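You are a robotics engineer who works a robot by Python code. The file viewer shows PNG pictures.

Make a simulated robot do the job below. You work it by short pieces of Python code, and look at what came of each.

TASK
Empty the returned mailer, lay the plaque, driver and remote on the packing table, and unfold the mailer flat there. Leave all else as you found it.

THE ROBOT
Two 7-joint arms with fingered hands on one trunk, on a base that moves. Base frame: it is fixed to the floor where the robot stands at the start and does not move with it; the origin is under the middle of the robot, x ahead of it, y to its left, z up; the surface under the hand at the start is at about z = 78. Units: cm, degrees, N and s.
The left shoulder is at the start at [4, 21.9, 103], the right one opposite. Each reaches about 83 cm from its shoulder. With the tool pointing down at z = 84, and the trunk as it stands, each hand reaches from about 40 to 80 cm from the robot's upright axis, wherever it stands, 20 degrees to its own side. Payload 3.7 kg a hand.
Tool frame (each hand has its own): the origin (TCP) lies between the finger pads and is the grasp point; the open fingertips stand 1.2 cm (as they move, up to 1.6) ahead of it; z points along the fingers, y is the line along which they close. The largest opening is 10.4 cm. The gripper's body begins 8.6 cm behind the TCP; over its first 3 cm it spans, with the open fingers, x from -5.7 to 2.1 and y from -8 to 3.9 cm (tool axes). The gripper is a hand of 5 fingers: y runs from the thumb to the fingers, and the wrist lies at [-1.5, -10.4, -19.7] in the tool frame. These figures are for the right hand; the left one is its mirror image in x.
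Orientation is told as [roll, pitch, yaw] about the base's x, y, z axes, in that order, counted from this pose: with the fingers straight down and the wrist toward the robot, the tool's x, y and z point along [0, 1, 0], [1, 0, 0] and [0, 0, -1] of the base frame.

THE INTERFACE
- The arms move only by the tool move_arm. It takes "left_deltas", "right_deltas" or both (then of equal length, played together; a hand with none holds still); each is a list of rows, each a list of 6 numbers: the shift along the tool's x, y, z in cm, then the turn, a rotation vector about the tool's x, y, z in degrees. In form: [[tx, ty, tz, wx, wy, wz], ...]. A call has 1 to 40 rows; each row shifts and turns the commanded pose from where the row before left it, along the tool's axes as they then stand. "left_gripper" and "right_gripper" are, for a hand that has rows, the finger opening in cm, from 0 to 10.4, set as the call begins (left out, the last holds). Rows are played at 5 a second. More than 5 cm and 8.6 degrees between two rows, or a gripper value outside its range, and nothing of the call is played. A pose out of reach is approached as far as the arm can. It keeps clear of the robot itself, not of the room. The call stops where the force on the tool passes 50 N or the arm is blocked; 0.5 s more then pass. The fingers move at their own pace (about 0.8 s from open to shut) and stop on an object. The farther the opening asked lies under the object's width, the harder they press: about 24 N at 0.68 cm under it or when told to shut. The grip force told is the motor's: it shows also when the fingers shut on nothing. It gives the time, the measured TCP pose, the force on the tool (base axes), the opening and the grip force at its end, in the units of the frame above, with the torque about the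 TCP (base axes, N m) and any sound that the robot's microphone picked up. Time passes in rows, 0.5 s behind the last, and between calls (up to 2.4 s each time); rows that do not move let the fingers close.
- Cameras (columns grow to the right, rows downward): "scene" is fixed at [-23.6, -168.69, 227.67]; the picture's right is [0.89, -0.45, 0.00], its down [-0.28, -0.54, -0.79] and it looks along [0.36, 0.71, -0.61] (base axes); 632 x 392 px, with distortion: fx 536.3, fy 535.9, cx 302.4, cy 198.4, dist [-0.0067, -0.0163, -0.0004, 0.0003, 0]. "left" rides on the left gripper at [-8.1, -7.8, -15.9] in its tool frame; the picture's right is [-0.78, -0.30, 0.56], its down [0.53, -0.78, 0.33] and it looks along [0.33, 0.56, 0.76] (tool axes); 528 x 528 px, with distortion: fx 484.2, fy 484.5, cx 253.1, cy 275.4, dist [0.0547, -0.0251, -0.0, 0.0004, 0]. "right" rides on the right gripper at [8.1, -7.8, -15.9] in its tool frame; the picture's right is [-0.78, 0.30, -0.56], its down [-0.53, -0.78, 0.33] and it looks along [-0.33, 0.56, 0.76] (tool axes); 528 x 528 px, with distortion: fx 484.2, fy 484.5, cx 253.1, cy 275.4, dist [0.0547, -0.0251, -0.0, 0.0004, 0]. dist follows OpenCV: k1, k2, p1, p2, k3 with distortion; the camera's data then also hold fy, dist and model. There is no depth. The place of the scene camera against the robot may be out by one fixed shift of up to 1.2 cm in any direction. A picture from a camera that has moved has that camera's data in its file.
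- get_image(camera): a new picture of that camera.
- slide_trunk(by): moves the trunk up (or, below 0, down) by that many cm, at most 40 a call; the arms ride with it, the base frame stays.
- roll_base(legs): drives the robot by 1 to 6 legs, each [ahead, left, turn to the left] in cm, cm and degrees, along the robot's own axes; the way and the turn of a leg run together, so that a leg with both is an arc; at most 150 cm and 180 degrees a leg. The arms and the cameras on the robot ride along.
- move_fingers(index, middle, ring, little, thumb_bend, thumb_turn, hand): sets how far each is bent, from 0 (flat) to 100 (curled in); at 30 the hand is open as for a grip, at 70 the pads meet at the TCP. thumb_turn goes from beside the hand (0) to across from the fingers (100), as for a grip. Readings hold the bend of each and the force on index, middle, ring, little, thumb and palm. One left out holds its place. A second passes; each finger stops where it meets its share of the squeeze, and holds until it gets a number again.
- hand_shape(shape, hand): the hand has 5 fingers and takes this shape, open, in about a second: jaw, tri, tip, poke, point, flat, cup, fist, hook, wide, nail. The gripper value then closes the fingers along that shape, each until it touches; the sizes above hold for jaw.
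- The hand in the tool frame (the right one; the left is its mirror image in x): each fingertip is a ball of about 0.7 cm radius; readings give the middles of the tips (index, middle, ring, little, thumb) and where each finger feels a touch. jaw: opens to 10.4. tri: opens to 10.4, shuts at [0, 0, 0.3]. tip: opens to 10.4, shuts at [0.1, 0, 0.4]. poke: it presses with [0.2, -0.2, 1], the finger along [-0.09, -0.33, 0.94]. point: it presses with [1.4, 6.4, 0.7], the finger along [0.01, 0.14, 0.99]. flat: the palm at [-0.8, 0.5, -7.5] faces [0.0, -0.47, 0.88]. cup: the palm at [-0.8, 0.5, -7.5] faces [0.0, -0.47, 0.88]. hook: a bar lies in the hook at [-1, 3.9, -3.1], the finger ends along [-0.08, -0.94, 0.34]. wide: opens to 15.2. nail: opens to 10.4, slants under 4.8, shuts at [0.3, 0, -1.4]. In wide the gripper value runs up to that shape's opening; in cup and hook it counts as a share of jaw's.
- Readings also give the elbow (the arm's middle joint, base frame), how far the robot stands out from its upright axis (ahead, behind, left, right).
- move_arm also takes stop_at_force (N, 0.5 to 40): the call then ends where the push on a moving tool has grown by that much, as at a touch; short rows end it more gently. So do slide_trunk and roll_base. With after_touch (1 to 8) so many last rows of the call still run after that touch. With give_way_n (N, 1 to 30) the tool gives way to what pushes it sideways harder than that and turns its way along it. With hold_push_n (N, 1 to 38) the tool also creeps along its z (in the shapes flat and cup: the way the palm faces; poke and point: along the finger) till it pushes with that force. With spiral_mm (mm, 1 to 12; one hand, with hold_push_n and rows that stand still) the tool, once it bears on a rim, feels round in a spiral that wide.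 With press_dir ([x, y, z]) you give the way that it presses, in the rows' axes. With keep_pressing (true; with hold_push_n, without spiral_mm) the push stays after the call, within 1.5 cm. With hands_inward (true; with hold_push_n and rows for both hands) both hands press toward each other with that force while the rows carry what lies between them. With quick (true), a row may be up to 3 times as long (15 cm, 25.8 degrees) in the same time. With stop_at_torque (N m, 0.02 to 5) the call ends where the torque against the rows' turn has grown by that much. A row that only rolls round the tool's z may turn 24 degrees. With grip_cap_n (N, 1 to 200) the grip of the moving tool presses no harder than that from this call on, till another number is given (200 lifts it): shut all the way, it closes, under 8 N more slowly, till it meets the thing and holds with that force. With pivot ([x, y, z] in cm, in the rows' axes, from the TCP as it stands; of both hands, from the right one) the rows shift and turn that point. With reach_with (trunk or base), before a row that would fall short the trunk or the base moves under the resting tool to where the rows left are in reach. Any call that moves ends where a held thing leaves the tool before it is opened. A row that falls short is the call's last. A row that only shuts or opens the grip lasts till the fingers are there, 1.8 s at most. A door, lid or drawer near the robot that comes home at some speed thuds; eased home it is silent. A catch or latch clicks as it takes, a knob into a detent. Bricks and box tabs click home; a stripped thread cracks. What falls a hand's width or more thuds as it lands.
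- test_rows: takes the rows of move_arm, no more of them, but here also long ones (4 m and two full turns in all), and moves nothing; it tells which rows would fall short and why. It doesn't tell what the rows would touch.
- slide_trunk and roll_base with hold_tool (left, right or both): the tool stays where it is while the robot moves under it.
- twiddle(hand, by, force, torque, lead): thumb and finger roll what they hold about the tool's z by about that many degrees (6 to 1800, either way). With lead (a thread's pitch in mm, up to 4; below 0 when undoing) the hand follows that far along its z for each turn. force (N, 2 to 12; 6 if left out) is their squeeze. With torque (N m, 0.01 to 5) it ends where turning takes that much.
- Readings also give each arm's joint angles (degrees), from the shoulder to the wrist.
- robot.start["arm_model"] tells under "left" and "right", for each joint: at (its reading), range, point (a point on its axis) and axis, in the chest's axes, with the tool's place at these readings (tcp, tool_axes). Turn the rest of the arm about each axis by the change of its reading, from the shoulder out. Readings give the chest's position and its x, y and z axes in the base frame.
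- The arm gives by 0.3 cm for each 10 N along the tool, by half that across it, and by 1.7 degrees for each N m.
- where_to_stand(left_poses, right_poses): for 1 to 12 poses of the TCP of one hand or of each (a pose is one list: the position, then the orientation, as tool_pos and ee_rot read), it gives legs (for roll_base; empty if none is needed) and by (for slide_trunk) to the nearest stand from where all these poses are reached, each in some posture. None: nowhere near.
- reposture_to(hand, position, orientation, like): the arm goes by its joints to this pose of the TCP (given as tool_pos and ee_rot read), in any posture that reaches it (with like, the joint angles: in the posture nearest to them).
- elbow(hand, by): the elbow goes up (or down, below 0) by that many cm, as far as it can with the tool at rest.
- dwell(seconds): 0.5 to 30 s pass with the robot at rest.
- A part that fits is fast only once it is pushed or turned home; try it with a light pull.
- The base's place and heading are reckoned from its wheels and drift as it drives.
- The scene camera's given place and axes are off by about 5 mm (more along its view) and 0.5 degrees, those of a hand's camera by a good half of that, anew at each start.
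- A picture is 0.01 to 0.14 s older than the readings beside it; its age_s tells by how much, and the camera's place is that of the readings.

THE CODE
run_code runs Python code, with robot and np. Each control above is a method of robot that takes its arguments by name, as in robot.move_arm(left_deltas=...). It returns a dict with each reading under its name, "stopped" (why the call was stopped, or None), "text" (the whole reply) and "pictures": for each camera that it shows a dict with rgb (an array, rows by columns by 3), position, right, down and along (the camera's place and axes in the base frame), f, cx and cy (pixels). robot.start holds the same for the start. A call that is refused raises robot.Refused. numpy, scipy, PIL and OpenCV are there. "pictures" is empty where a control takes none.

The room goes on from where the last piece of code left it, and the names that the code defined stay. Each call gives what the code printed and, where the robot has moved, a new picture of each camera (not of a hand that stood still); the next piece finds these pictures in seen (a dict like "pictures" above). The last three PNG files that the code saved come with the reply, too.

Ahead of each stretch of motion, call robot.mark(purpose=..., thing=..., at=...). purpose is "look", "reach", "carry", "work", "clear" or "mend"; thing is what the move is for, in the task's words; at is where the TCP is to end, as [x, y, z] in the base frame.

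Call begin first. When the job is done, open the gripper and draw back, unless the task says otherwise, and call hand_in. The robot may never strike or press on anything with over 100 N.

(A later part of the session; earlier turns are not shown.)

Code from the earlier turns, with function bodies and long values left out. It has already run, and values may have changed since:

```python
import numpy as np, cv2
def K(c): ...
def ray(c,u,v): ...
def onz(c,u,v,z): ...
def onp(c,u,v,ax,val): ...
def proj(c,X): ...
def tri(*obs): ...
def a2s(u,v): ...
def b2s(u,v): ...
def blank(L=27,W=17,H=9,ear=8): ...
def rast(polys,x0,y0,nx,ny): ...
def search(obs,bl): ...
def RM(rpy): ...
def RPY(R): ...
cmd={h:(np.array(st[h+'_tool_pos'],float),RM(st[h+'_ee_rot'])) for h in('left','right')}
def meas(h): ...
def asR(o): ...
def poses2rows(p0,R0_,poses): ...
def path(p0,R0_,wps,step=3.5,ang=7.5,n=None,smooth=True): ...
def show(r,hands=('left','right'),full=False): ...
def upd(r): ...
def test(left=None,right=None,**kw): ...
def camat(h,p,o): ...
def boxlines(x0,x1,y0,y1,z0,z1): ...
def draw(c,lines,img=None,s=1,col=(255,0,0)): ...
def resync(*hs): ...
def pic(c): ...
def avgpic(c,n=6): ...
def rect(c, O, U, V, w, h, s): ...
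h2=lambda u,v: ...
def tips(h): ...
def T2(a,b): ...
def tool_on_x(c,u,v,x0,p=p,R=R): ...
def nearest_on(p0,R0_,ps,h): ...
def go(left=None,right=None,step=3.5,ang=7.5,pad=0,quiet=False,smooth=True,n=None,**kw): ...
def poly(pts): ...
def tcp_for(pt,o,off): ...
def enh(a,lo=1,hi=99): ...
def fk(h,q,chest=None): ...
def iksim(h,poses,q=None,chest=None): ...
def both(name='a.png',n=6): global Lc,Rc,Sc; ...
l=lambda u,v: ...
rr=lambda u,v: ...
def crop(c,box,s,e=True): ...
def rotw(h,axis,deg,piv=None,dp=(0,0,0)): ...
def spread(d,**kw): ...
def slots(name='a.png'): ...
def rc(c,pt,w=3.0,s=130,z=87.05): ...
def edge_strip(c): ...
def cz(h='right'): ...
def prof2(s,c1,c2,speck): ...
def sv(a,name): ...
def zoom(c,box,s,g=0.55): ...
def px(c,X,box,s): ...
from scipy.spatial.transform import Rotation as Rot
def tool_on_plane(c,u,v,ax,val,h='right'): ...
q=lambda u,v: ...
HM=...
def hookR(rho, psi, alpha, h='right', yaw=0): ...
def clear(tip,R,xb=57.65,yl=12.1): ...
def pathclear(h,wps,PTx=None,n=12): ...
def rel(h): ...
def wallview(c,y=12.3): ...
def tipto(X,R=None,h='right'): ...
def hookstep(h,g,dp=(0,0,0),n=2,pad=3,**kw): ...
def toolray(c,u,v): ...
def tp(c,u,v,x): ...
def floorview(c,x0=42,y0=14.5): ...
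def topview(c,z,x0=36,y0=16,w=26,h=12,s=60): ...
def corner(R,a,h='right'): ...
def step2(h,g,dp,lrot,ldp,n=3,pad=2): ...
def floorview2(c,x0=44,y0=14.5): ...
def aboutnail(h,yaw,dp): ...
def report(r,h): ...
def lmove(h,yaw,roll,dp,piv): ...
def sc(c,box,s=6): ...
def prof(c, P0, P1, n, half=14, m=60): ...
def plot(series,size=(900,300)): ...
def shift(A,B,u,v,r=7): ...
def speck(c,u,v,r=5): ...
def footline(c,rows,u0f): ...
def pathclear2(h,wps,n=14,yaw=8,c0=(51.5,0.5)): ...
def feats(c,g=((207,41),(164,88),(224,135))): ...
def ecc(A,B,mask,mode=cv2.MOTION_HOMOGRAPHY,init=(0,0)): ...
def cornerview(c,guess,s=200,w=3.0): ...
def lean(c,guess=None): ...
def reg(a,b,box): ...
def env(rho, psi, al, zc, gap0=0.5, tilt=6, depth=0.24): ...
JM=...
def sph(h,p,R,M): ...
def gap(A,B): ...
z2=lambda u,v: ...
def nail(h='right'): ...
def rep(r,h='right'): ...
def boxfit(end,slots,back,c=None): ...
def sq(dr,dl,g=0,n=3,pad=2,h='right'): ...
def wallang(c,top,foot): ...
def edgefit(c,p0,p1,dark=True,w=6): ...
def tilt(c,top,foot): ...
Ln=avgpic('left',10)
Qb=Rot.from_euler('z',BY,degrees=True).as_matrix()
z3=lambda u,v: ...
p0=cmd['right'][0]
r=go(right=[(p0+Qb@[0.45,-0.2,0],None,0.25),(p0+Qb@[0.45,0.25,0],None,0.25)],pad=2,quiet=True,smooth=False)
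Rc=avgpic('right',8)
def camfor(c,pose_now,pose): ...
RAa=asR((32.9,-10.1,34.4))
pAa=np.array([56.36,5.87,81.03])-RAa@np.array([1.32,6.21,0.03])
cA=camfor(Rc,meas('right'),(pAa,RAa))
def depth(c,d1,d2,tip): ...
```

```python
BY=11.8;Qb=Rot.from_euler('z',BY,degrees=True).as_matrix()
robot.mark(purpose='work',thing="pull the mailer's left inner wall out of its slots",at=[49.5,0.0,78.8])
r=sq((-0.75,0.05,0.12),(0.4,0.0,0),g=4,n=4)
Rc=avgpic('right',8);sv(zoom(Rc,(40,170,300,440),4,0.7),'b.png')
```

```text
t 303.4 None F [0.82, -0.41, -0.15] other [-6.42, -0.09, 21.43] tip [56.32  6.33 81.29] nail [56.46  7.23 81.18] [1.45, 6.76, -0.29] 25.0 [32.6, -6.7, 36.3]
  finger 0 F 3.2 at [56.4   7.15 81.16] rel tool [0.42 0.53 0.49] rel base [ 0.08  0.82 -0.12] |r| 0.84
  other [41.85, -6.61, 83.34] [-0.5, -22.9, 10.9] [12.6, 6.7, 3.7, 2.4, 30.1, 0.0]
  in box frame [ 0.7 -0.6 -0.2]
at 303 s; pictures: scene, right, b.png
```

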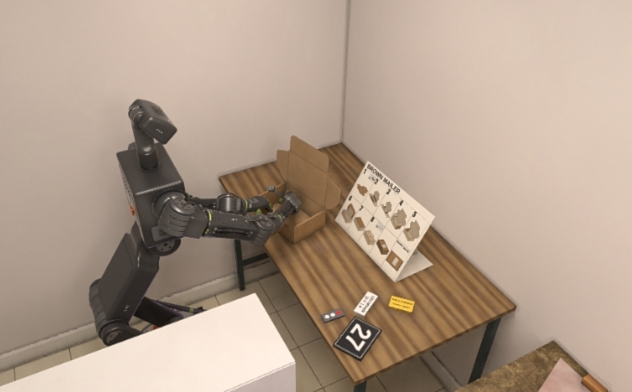

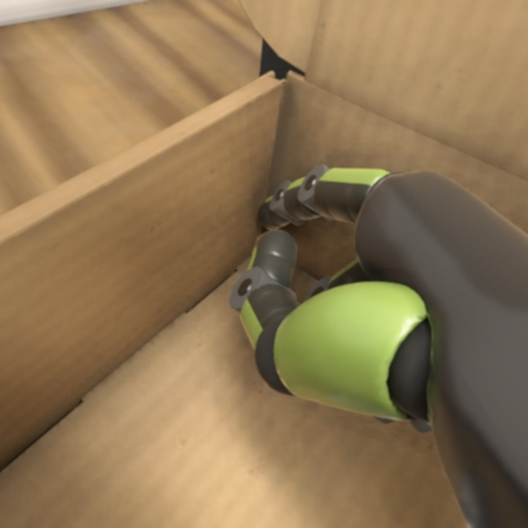

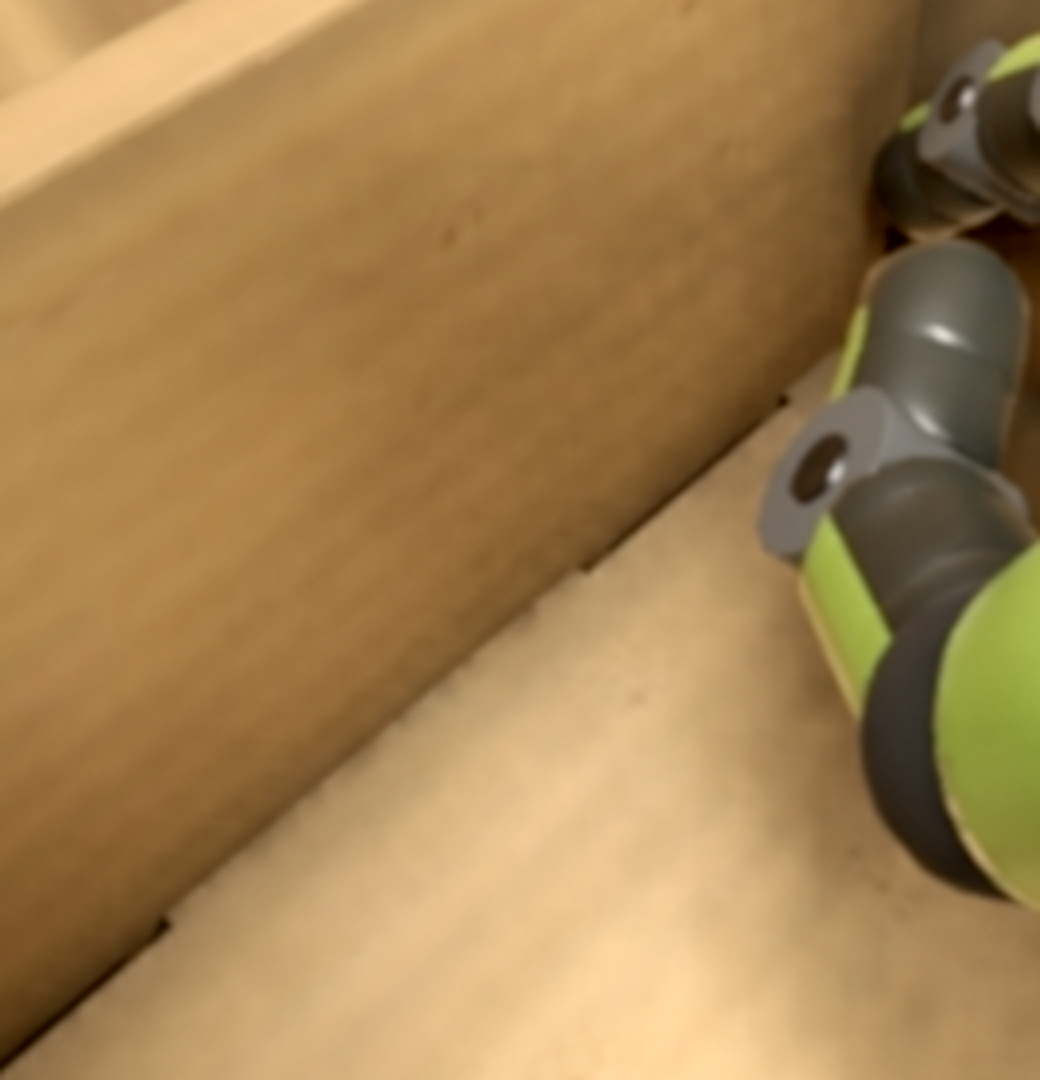

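```python
depth(Rc,(235.4,269.9),(80.9,400.9),tips('right')[0])
r=sq((-0.45,0.0,0.0),(0.3,0.05,0),g=2,n=3)
Rc=avgpic('right',8);sv(zoom(Rc,(40,170,300,440),4,0.7),'b.png')
```

```text
yaw 14.3 tip from slot: along 1.34 across -0.99
t 304.5 None F [-0.09, -0.22, -0.16] other [-6.03, 0.87, 20.15] tip [54.98  6.07 80.85] nail [55.09  6.96 80.71] [1.37, 6.28, 0.02] 29.0 [32.2, -4.9, 38.0]
  other [42.26, -6.68, 83.36] [-0.6, -23.0, 11.0] [13.2, 7.0, 3.4, 1.8, 29.3, 0.0]
  in box frame [-0.1 -0.2 -0.2]
at 305 s; pictures: scene, right, b.png
```

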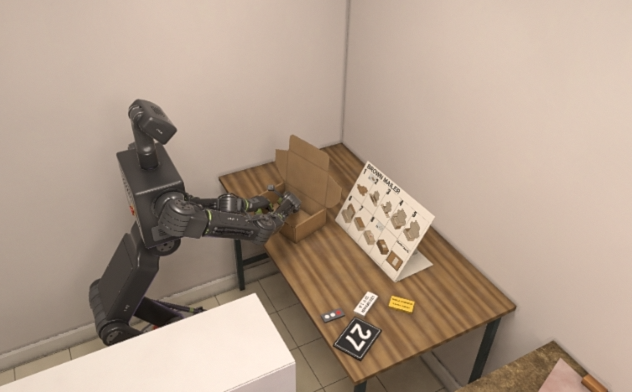

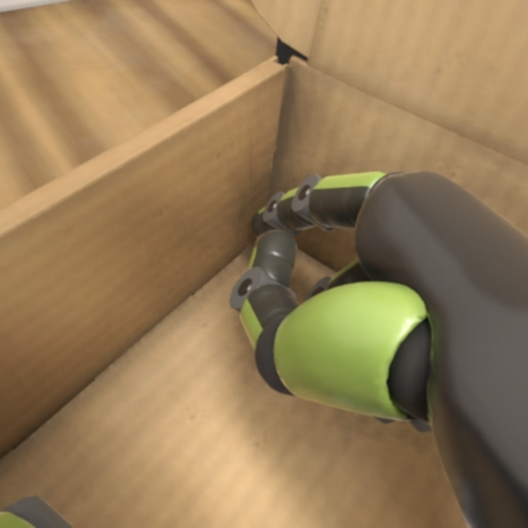

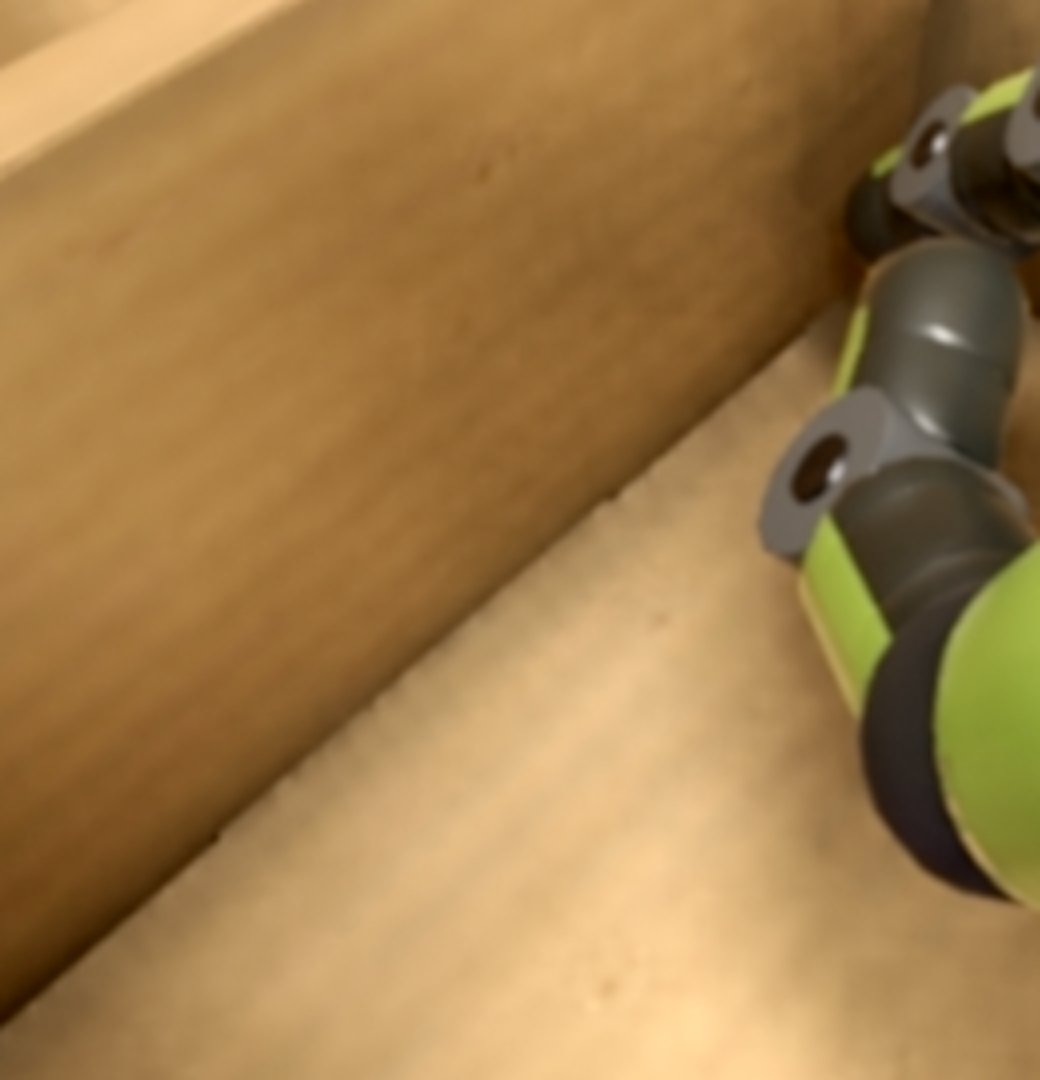

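```python
Rc=avgpic('right',8)
E,yw=boxfit((253,236),[(40+808/4,170+330/4),(40+612/4,170+500/4),(40+215/4,170+838/4)],[(305,253),(333,270)])
rel('left')
a_=onz(Rc,40+808/4,170+330/4,78.2);b_=onz(Rc,40+215/4,170+838/4,78.2);d=(a_-b_)/np.linalg.norm(a_-b_);n=np.array([-d[1],d[0],0])
th=tips('left')[4];print('a of thumb',((a_-[0.5,0.45,0]-th)@n).round(2))
```

```text
end [56.2   8.16 78.27] yaw 16.2 slots [[55.04, 7.5], [51.51, 6.45], [45.91, 4.84]] back [[57.85, 5.77], [58.36, 4.11]]
  finger 0 F 13.2 at [42.9  -7.35 83.21] rel tool [ 0.05 -0.4   0.  ] rel base [-0.37 -0.02 -0.16] |r| 0.4
  finger 1 F 7.0 at [42.36 -5.77 83.18] rel tool [-0.16 -0.4  -0.1 ] rel base [-0.37 -0.23 -0.06] |r| 0.44
  finger 2 F 3.4 at [41.83 -4.03 83.5 ] rel tool [-0.12 -0.38 -0.18] rel base [-0.39 -0.2   0.02] |r| 0.44
  finger 3 F 1.8 at [41.34 -2.59 84.85] rel tool [-0.04 -0.46 -0.18] rel base [-0.48 -0.13 -0.01] |r| 0.5
  finger 4 F 29.3 at [42.32 -6.62 83.05] rel tool [0.08 0.42 0.27] rel base [ 0.47  0.17 -0.09] |r| 0.51
a of thumb 9.77
at 305 s; pictures: none, as the robot has not moved
```

```python
BY=15.0;Qb=Rot.from_euler('z',BY,degrees=True).as_matrix();Rh=Qb@hookR(33,12,-3)
BE=np.array([56.22,7.53,0]);pre=BE+Qb@[-0.5,-1.3,0]+[0,0,79.4]
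pl=np.array([41.4,-3.7,83.1]);B=sph('left',pl,asR((0,-22,13)),JM);print(gap(sph('right',*tipto(pre,Rh),HM),B))
robot.mark(purpose='reach',thing='front wall of the mailer',at=list(pl))
r=go(left=[((42.2,-6.7,83.3),(0,-22,13))],right=[tipto(pre+Qb@[-0.3,-0.2,0.3],Rh)],n=3,left_gripper=1.8,quiet=True);print(r['stopped'],r['left_opening'],r['left_force'],r['right_force'])
if not r['stopped']:
    r=go(left=[(pl,None)],n=2,quiet=True);print(r['stopped'],r['left_force'],r['right_force'])
if not r['stopped']:
    r=robot.move_arm(left_deltas=[[0]*6]*2,left_gripper=0,grip_cap_n=16);upd(r);rep(r,'left')
Rc=avgpic('right',8);sv(zoom(Rc,(40,150,320,450),4,0.7),'b.png')
```

```text
[(3.3, 'cam', 'iM'), (3.8, 'tC', 'iP'), (5.1, 'cam', 'back')]
None 1.73 [0.0, 0.3, -0.4] [-0.2, -0.3, 0.0]
None [-0.1, 1.0, 0.6] [0.1, 0.0, 0.2]
t 309.0 None F [0.25, 0.22, 0.52] other [0.05, 0.06, 0.0] tip [42.18 -3.96 83.01] nail [43.02 -4.23 82.77] [-0.55, 0.53, 0.42] 70.0 [0.0, -21.8, 12.7]
  finger 0 F 8.7 at [41.8  -4.14 82.99] rel tool [-0.09 -0.39 -0.14] rel base [-0.38 -0.18 -0.01] |r| 0.42
  finger 1 F 3.0 at [41.25 -2.5  83.02] rel tool [-0.08 -0.51 -0.25] rel base [-0.53 -0.2   0.04] |r| 0.57
  finger 2 F 2.6 at [40.6  -0.99 83.26] rel tool [-0.06 -0.54 -0.24] rel base [-0.56 -0.19  0.02] |r| 0.59
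  finger 3 F 1.1 at [40.    0.41 84.33] rel tool [-0.07 -0.54  0.03] rel base [-0.46 -0.18 -0.23] |r| 0.55
  finger 4 F 15.6 at [41.35 -3.59 82.67] rel tool [-0.03  0.51  0.17] rel base [0.53 0.09 0.03] |r| 0.54
  other [50.73, 1.66, 79.28] [31.8, 2.7, 31.0] [0.0, 0.0, 0.0, 0.1, 0.1, 0.0]
at 309 s; pictures: scene, right, left, b.png
```

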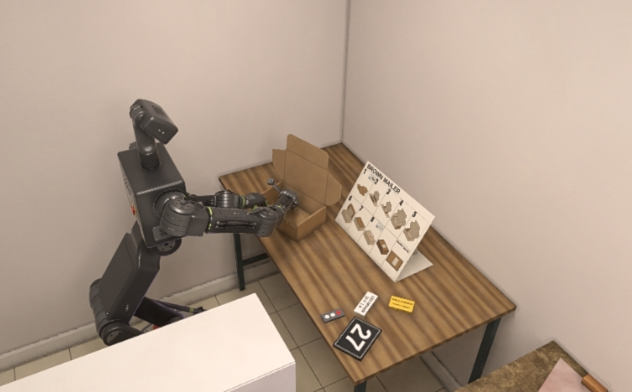

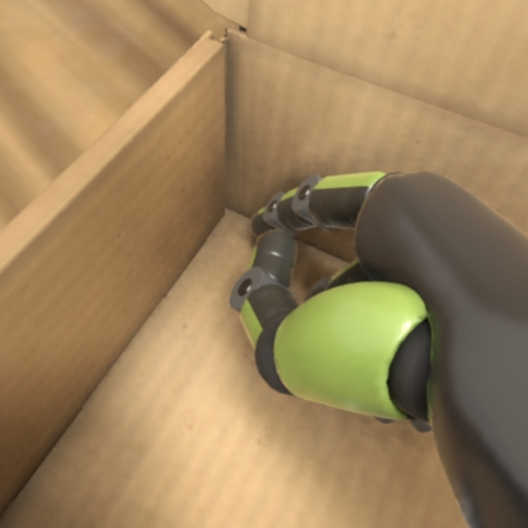

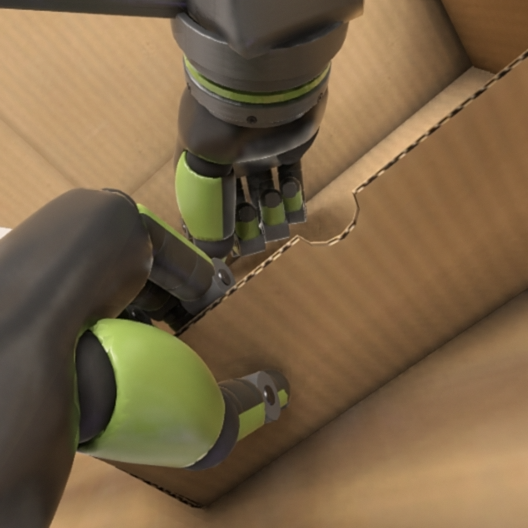

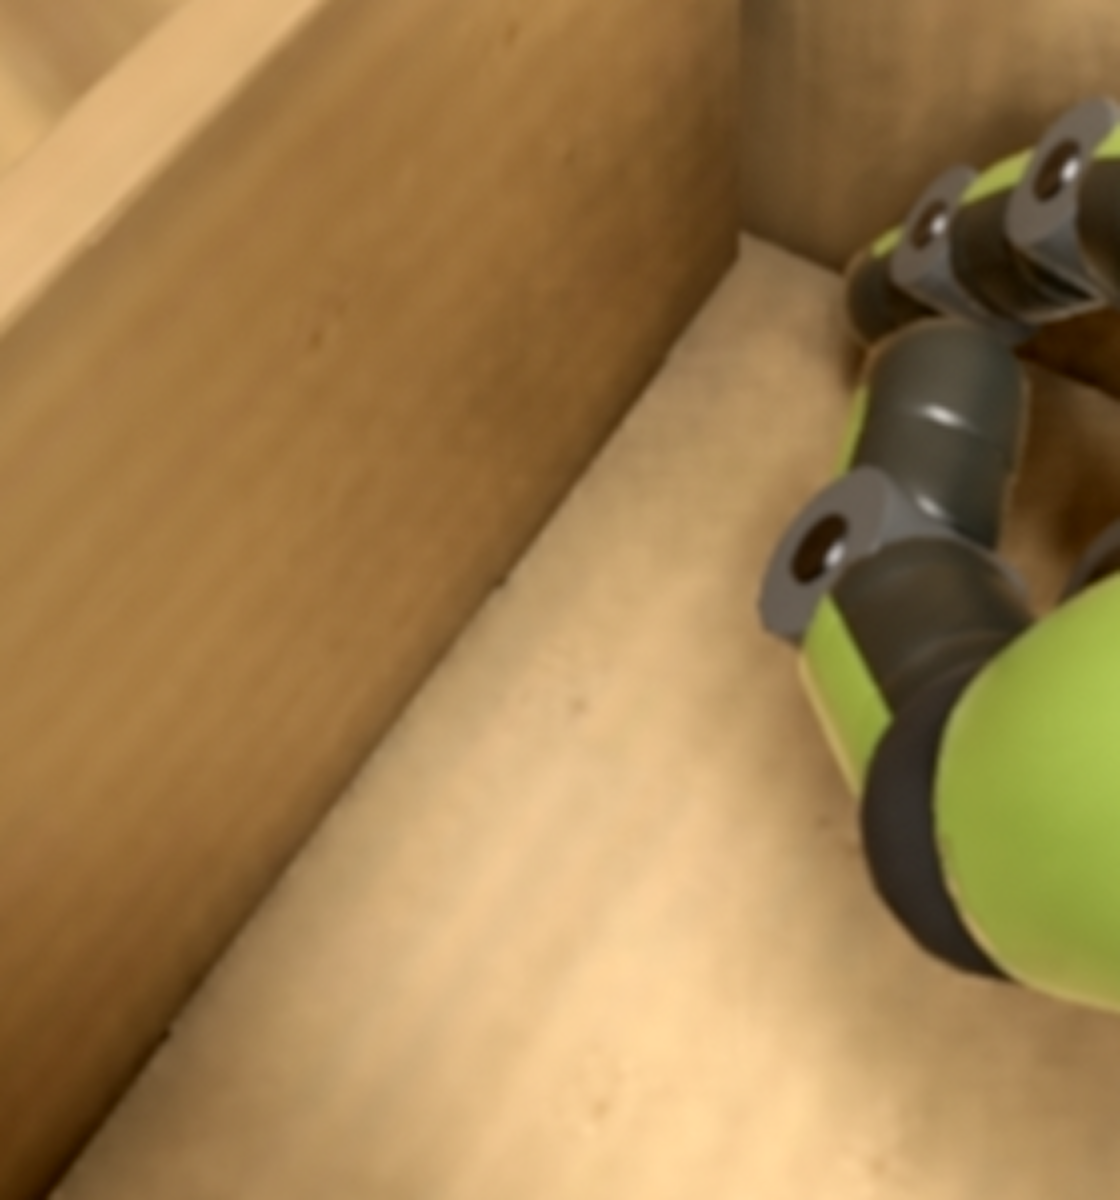

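```python
z4=lambda u,v:(40+(u+.5)/4-.5,150+(v+.5)/4-.5)
E,yw=boxfit(z4(738,258),[z4(668,360),z4(500,586),z4(166,1033)],[z4(742,232),z4(840,273),z4(1110,392)])
print(tips('right')[0].round(2))
P=[onz(Ln if False else seen['left'],u,v,77.97) for u,v in((205,508),(524,291))];d=P[0]-P[1];print(np.round(P,2),np.degrees(np.arctan2(-d[0],d[1])))
```

```text
end [55.67  8.77 78.27] yaw 20.1 slots [[54.01, 8.1], [50.6, 6.85], [45.2, 4.88]] back [[55.98, 9.06], [56.51, 7.77], [57.84, 4.29]]
[55.53  5.92 79.69]
[[ 38.71   3.41  77.97]
 [ 44.68 -12.75  77.97]] 20.279894775508662
at 309 s; pictures: none, as the robot has not moved
```

```python
BY=12.0;Qb=Rot.from_euler('z',BY,degrees=True).as_matrix();Rh=Qb@hookR(33,12,-3)
robot.mark(purpose='reach',thing="mailer's left inner wall",at=[51.3,0.7,79.0])
r=go(left=[(cmd['left'][0],(0,-22,5),0.3),(cmd['left'][0]+[0,0,-1.3],(0,-22,5),0.5)],right=[tipto((56.0,4.5,79.5),Rh),tipto((56.1,4.6,79.4),Rh)],n=6,ang=2.5,pad=1,quiet=True,smooth=False);rep(r)
Rc=avgpic('right',8);sv(zoom(Rc,(40,150,320,450),4,0.7),'b.png')
```

```text
t 311.4 None F [0.1, 0.6, -0.2] other [-4.3, 2.1, 17.0] tip [55.92  4.79 79.53] nail [56.16  5.64 79.3 ] [1.37, 6.28, 0.02] 29.0 [31.8, 3.0, 27.9]
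  other [41.41, -3.77, 82.84] [-0.4, -22.6, 5.2] [12.5, 4.5, 1.7, 0.0, 20.1, 0.1]
at 311 s; pictures: scene, right, left, b.png
```

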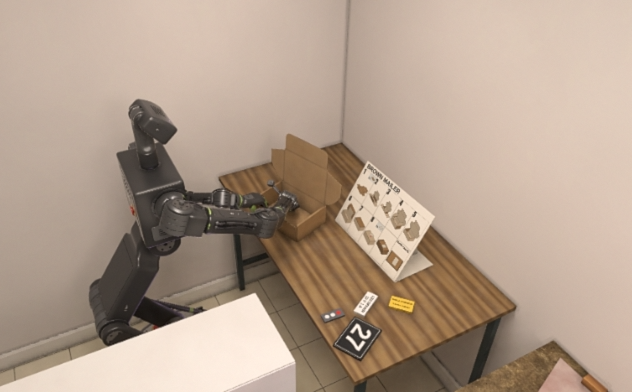

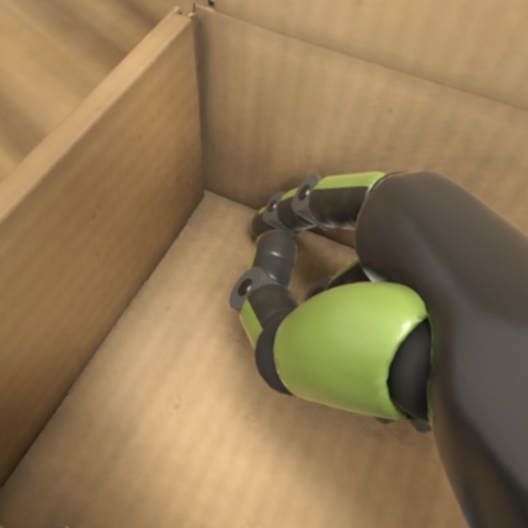

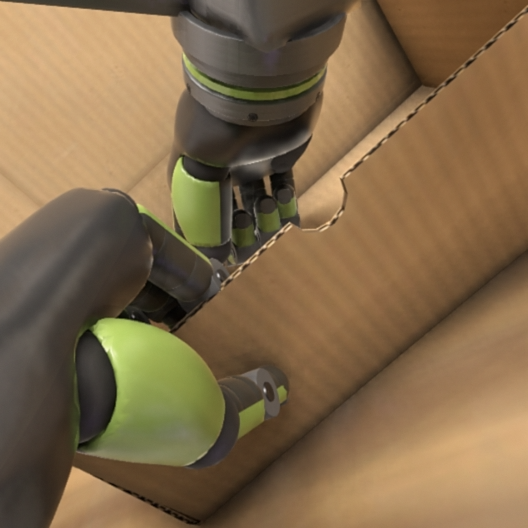

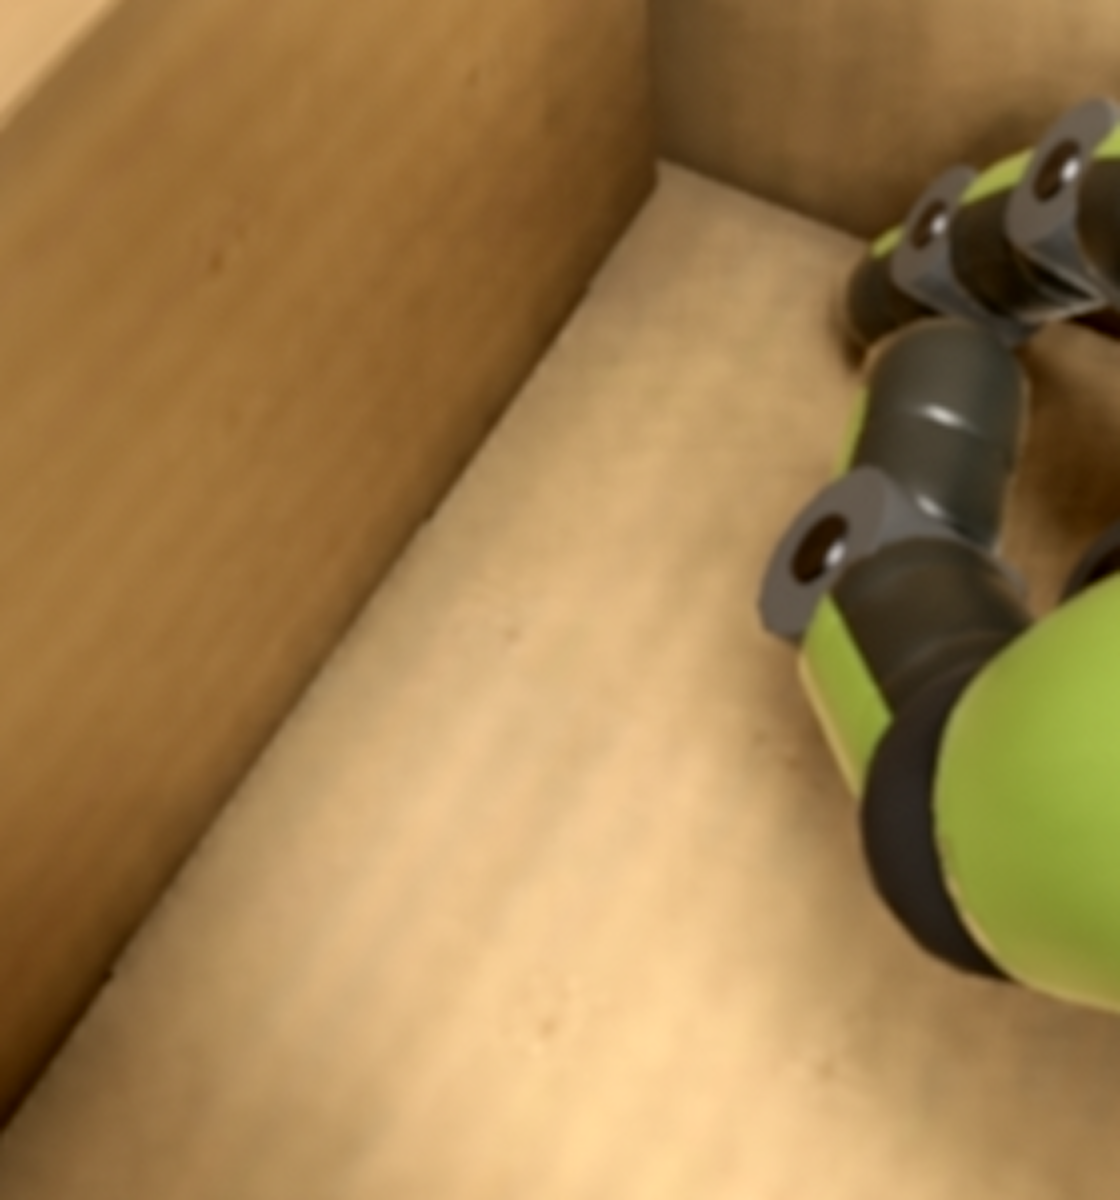

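```python
E,yw=boxfit(z4(657,185),[z4(588,288),z4(427,522),z4(108,976)],[z4(660,157),z4(865,240),z4(1110,340)])
BY=yw-1.2;Qb=Rot.from_euler('z',BY,degrees=True).as_matrix();Rh=Qb@hookR(33,12,-3)
E0=np.array([E[0],E[1],0]);t1=E0+Qb@[-0.75,-1.75,79.2];t2=E0+Qb@[-0.55,-0.8,79.15]
r=go(right=[tipto(t1,Rh)+(1.0,),tipto(t2,Rh)+(0.35,)],pad=2,quiet=True,smooth=False);rep(r);print((Qb.T@np.array(r['right_mean force'])).round(1),(Qb.T@(tips('right')[0]-E0)).round(2))
Rc=avgpic('right',8);sv(zoom(Rc,(40,150,320,450),4,0.7),'b.png')
```

```text
end [55.86  8.99 78.27] yaw 20.3 slots [[54.15, 8.34], [50.64, 7.03], [45.19, 5.03]] back [[56.21, 9.32], [57.2, 6.57], [58.31, 3.42]]
t 313.3 None F [-1.47, -3.98, 0.96] other [-1.77, 2.32, 16.66] tip [55.33  7.65 79.22] nail [55.47  8.52 79.  ] [1.24, 6.08, -0.03] 31.0 [31.8, 2.8, 34.8]
  finger 0 F 6.6 at [55.78  8.16 78.97] rel tool [0.03 0.67 0.27] rel base [ 0.45  0.51 -0.25] |r| 0.72
  other [41.3, -3.62, 82.79] [-0.4, -22.5, 5.1] [14.7, 4.5, 1.7, 0.0, 19.6, 0.0]
[-2.7 -3.3  1. ] [-0.94 -1.1  79.22]
at 313 s; pictures: scene, right, b.png
```

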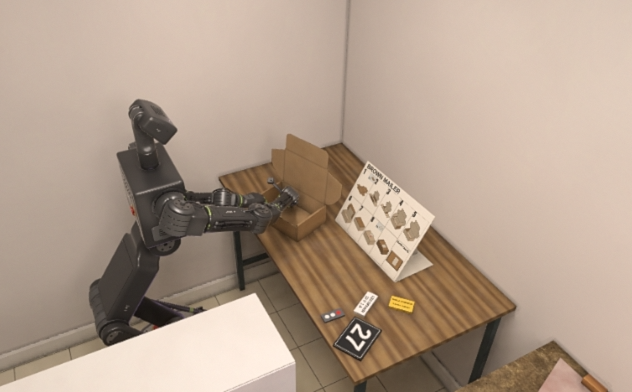

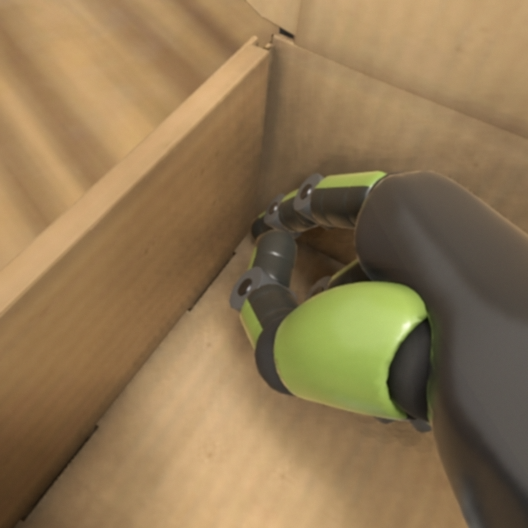

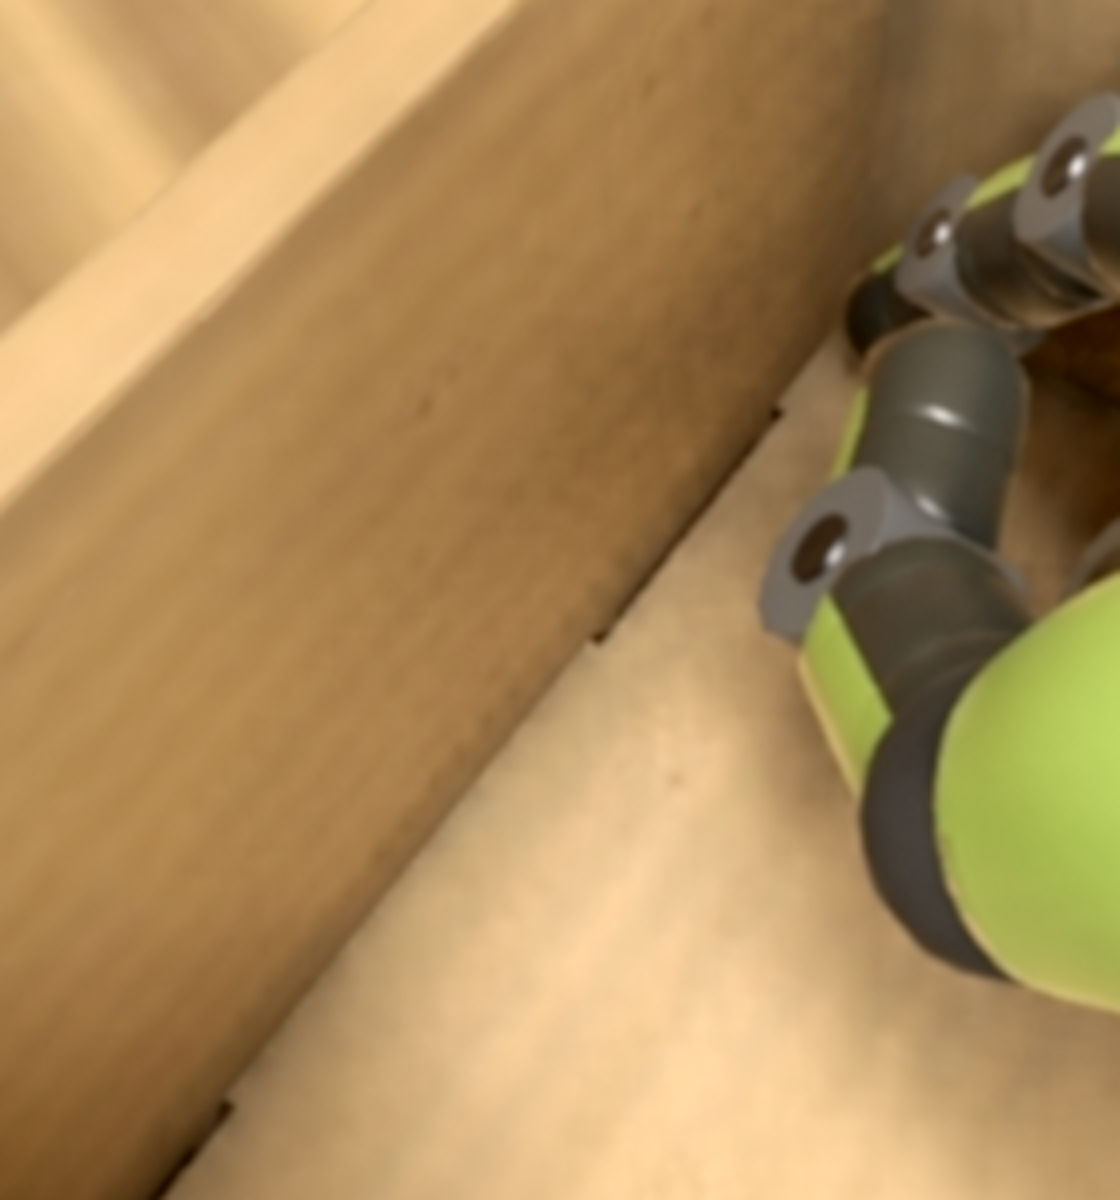

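```python
depth(Rc,z4(777,413),z4(227,1106),tips('right')[0])
print((Qb.T@(nail()-tips('right')[0])).round(2))
```

```text
yaw 20.5 tip from slot: along 0.93 across -1.11
[ 0.41  0.78 -0.22]
at 313 s; pictures: none, as the robot has not moved
```

```python
Rh=Qb@hookR(36,6,-2)
r=go(right=[tipto(E0+Qb@[-0.6,-1.15,79.6],Rh)+(0.3,),tipto(E0+Qb@[-0.62,-0.65,79.55],Rh)+(0.25,)],pad=2,quiet=True,smooth=False);rep(r);print((Qb.T@np.array(r['right_mean force'])).round(1),(Qb.T@(tips('right')[0]-E0)).round(2))
Rc=avgpic('right',8);sv(zoom(Rc,(40,150,320,450),4,0.7),'b.png')
```

```text
t 315.0 None F [-3.05, -3.38, 0.73] other [-2.36, 1.88, 15.44] tip [55.24  7.94 79.49] nail [55.44  8.8  79.28] [1.27, 6.27, 0.03] 29.0 [35.2, 4.8, 29.7]
  finger 0 F 4.3 at [55.78  8.05 79.54] rel tool [-0.09  0.52 -0.18] rel base [0.54 0.11 0.05] |r| 0.56
  other [41.31, -3.62, 82.76] [-0.4, -22.7, 5.1] [13.0, 4.4, 1.8, 0.0, 18.9, 0.0]
[-4.  -2.2  0.7] [-0.94 -0.79 79.49]
at 315 s; pictures: scene, right, b.png
```

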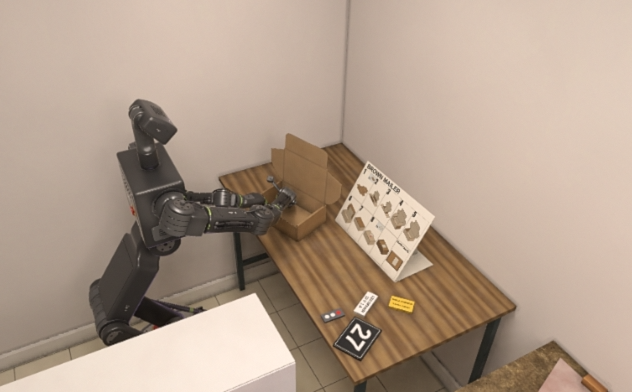

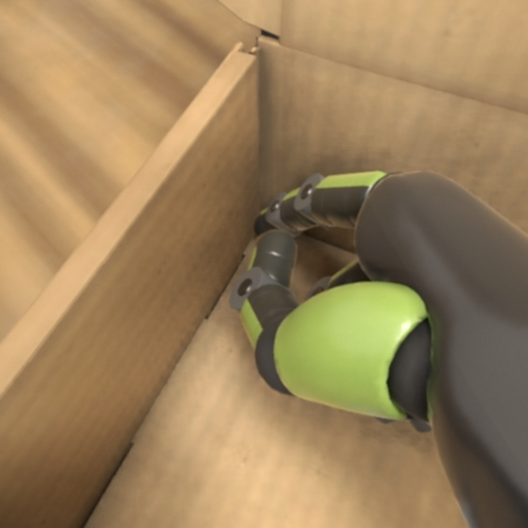

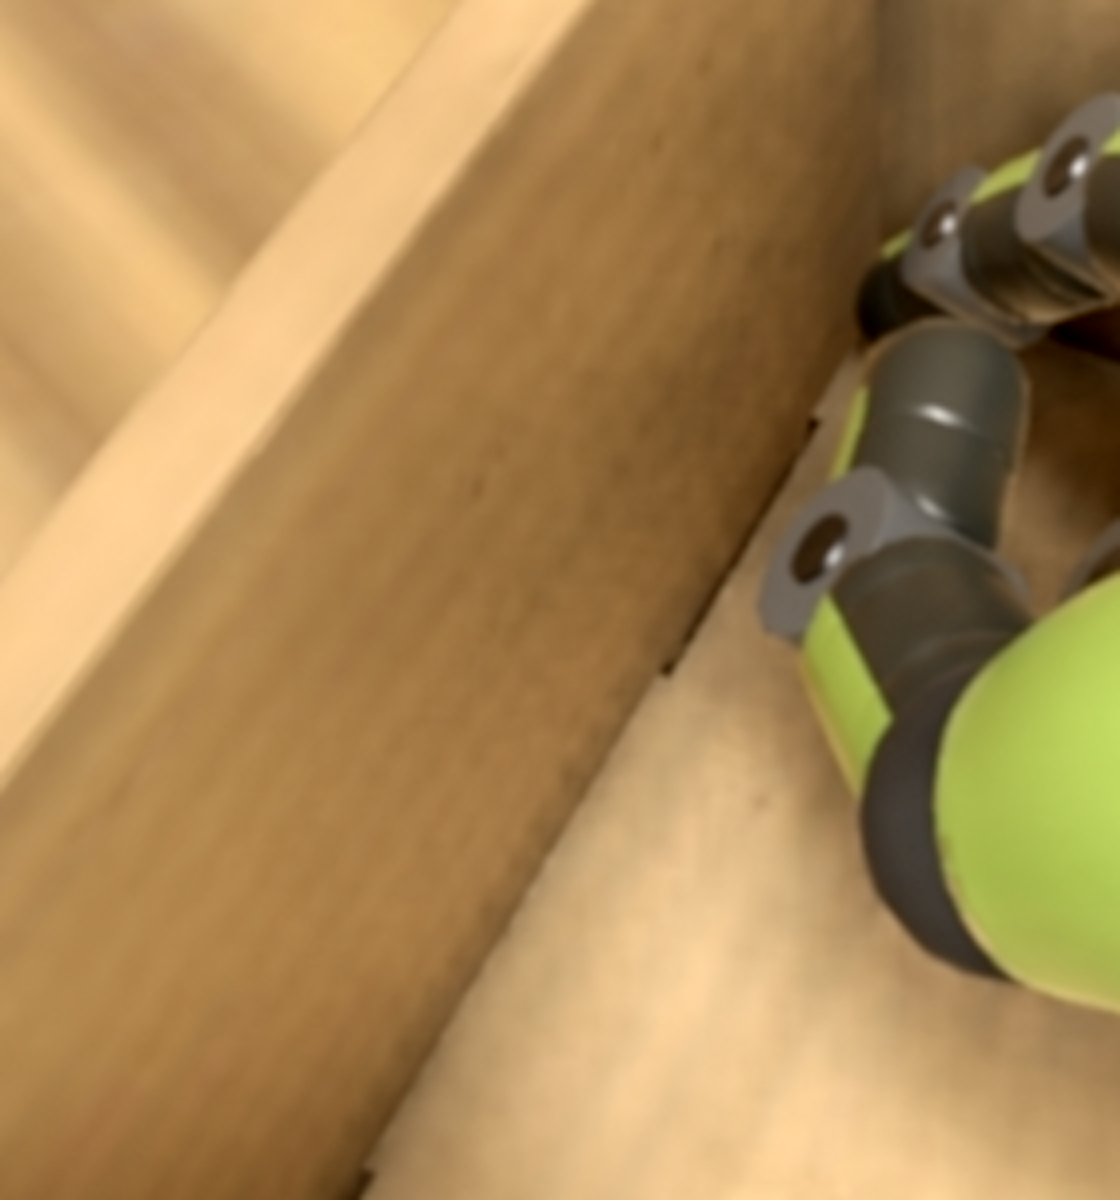

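```python
depth(Rc,z4(812,424),z4(368,1176),tips('right')[0])
robot.mark(purpose='work',thing="pull the mailer's left inner wall out of its slots",at=[48.5,2.0,78.8])
r=sq((-0.8,0.1,0.0),(0.25,0.05,0),g=3,n=4)
Rc=avgpic('right',8);sv(zoom(Rc,(40,150,320,450),4,0.7),'b.png')
```

```text
yaw 21.0 tip from slot: along 0.77 across -0.82
t 316.6 None F [3.61, 0.54, -0.9] other [-5.21, -0.56, 13.89] tip [55.02  8.31 79.83] nail [55.2   9.17 79.6 ] [1.49, 6.92, -0.29] 24.0 [35.0, 7.1, 31.1]
  finger 0 F 6.4 at [55.12  9.05 79.58] rel tool [0.37 0.49 0.49] rel base [ 0.09  0.74 -0.25] |r| 0.79
  other [41.59, -3.62, 82.67] [-0.4, -22.5, 5.1] [10.8, 3.8, 1.1, 0.0, 20.1, 0.0]
  in box frame [ 3.6 -0.7 -0.9]
at 317 s; pictures: scene, right, b.png
```

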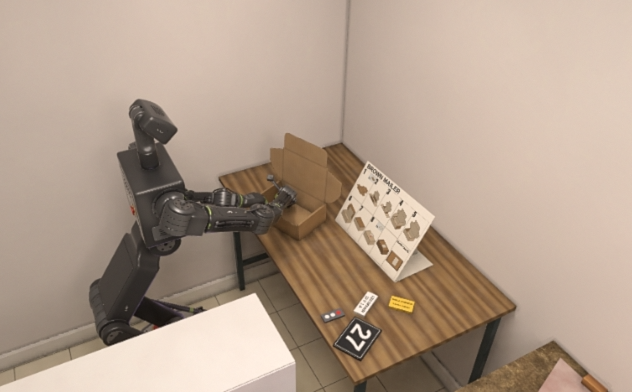

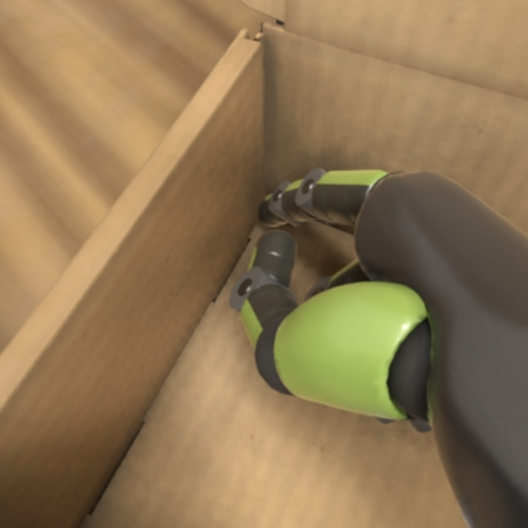

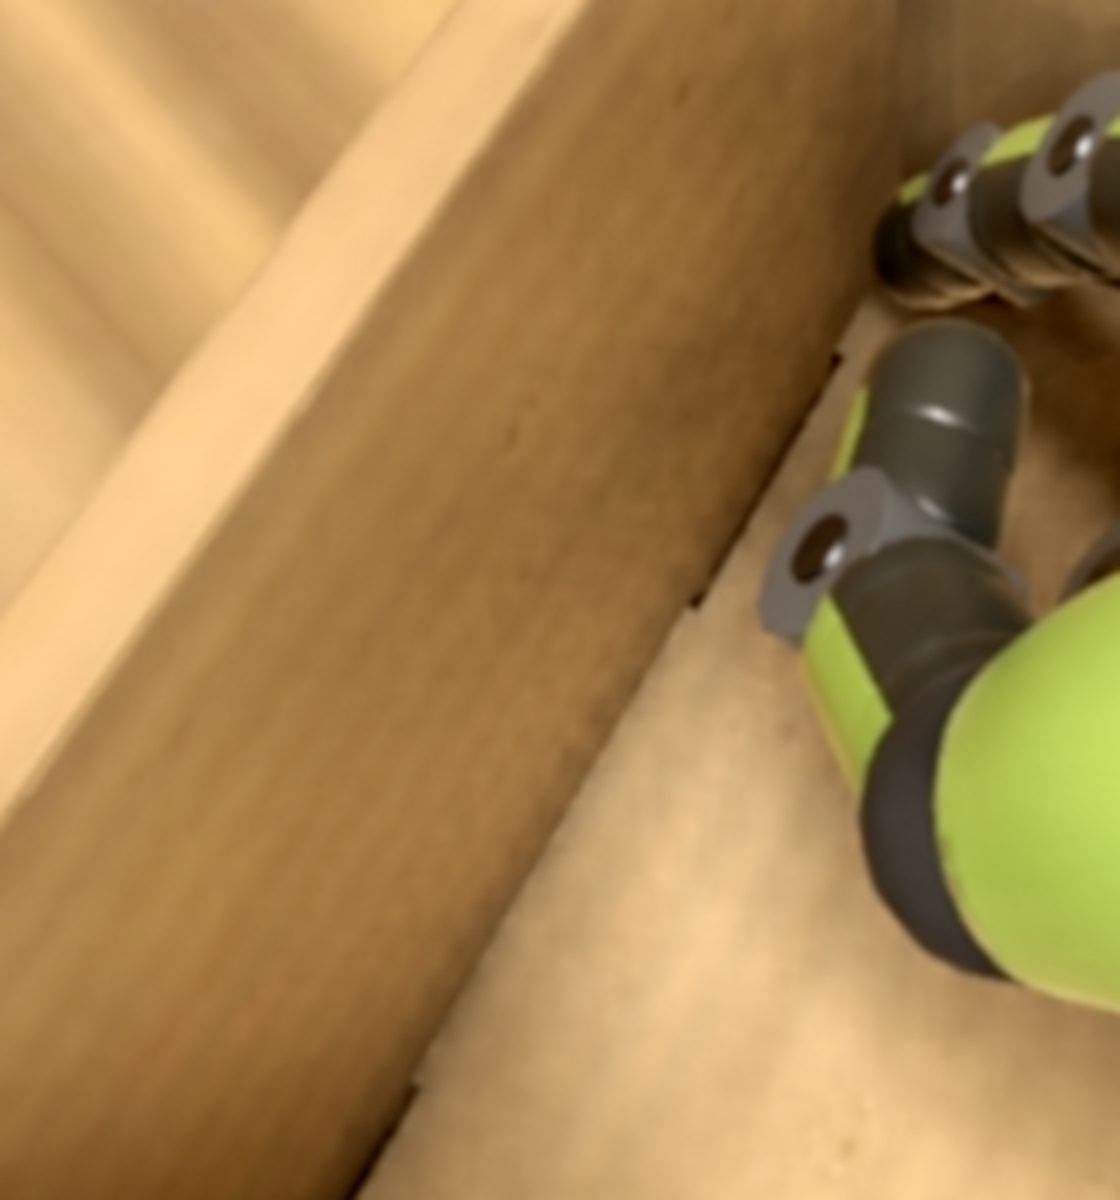

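```python
BY=20.0;Qb=Rot.from_euler('z',BY,degrees=True).as_matrix()
r=sq((-0.2,0.0,-0.15),(0.5,0.1,0),g=3,n=4)
Fb=Qb.T@np.array(r['right_mean force'])
if not r['stopped'] and Fb[0]>6 and Fb[1]/Fb[0]<0.36:
    r=sq((-0.35,-0.08,-0.1),(0.5,0.15,0),g=1,n=4)
```

```text
t 318.3 None F [12.58, 7.81, -1.81] other [-12.48, -4.59, 15.01] tip [54.9   8.24 79.77] nail [55.05  9.11 79.53] [1.49, 6.92, -0.29] 24.0 [35.7, 9.2, 32.5]
  finger 0 F 16.3 at [55.01  9.18 79.55] rel tool [0.52 0.62 0.53] rel base [ 0.11  0.93 -0.22] |r| 0.97
  other [41.73, -3.5, 82.73] [-0.7, -22.2, 4.9] [10.2, 2.7, 0.3, 0.0, 25.3, 0.0]
  in box frame [14.5  3.  -1.8]
t 319.8 None F [17.42, 12.75, -1.38] other [-16.99, -8.46, 17.68] tip [54.68  8.32 80.05] nail [54.82  9.18 79.8 ] [1.5, 6.83, -0.26] 24.0 [35.9, 9.8, 32.8]
  finger 0 F 21.4 at [54.75  9.18 79.85] rel tool [0.49 0.55 0.49] rel base [ 0.07  0.86 -0.2 ] |r| 0.88
  other [41.96, -3.65, 82.8] [-1.0, -21.7, 4.8] [11.8, 1.8, 0.0, 0.0, 31.0, 0.0]
  in box frame [20.7  6.  -1.4]
at 320 s; pictures: scene, right, left
```

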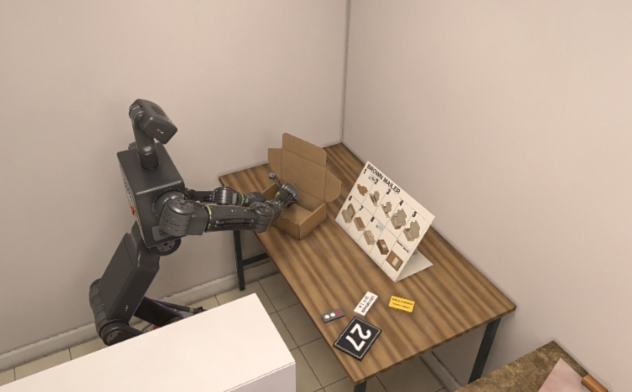

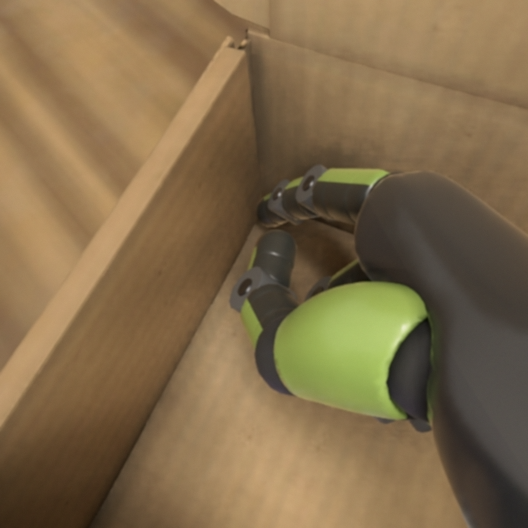

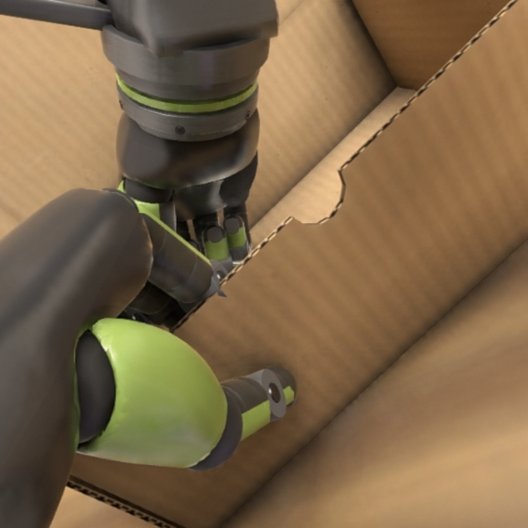

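```python
def footyaw(c,p0,p1):
    F=[onz(c,*q,78.3) for q in edgefit(c,p0,p1,dark=None,w=7)];d=F[0]-F[1];return float(np.degrees(np.arctan2(d[1],d[0])))-1.0
print(footyaw(seen['right'],(235,262),(95,520)))
BY=21.5;Qb=Rot.from_euler('z',BY,degrees=True).as_matrix()
r=sq((-0.6,-0.25,-0.12),(0.55,0.2,0),g=0,n=4)
```

```text
23.599412964405957
t 321.5 None F [2.23, 1.89, 1.37] other [-6.45, -2.01, 12.88] tip [50.95  5.96 79.16] nail [51.07  6.83 78.9 ] [1.17, 4.16, 0.49] 42.0 [35.8, 10.2, 33.8]
  finger 0 F 2.5 at [51.22  6.29 78.28] rel tool [-0.36  0.56  0.71] rel base [ 0.27  0.33 -0.87] |r| 0.97
  other [42.88, -2.77, 82.67] [-0.5, -22.4, 4.9] [12.9, 3.7, 0.1, 0.0, 19.8, 0.0]
  in box frame [2.8 0.9 1.4]
at 321 s; pictures: scene, right, left
```

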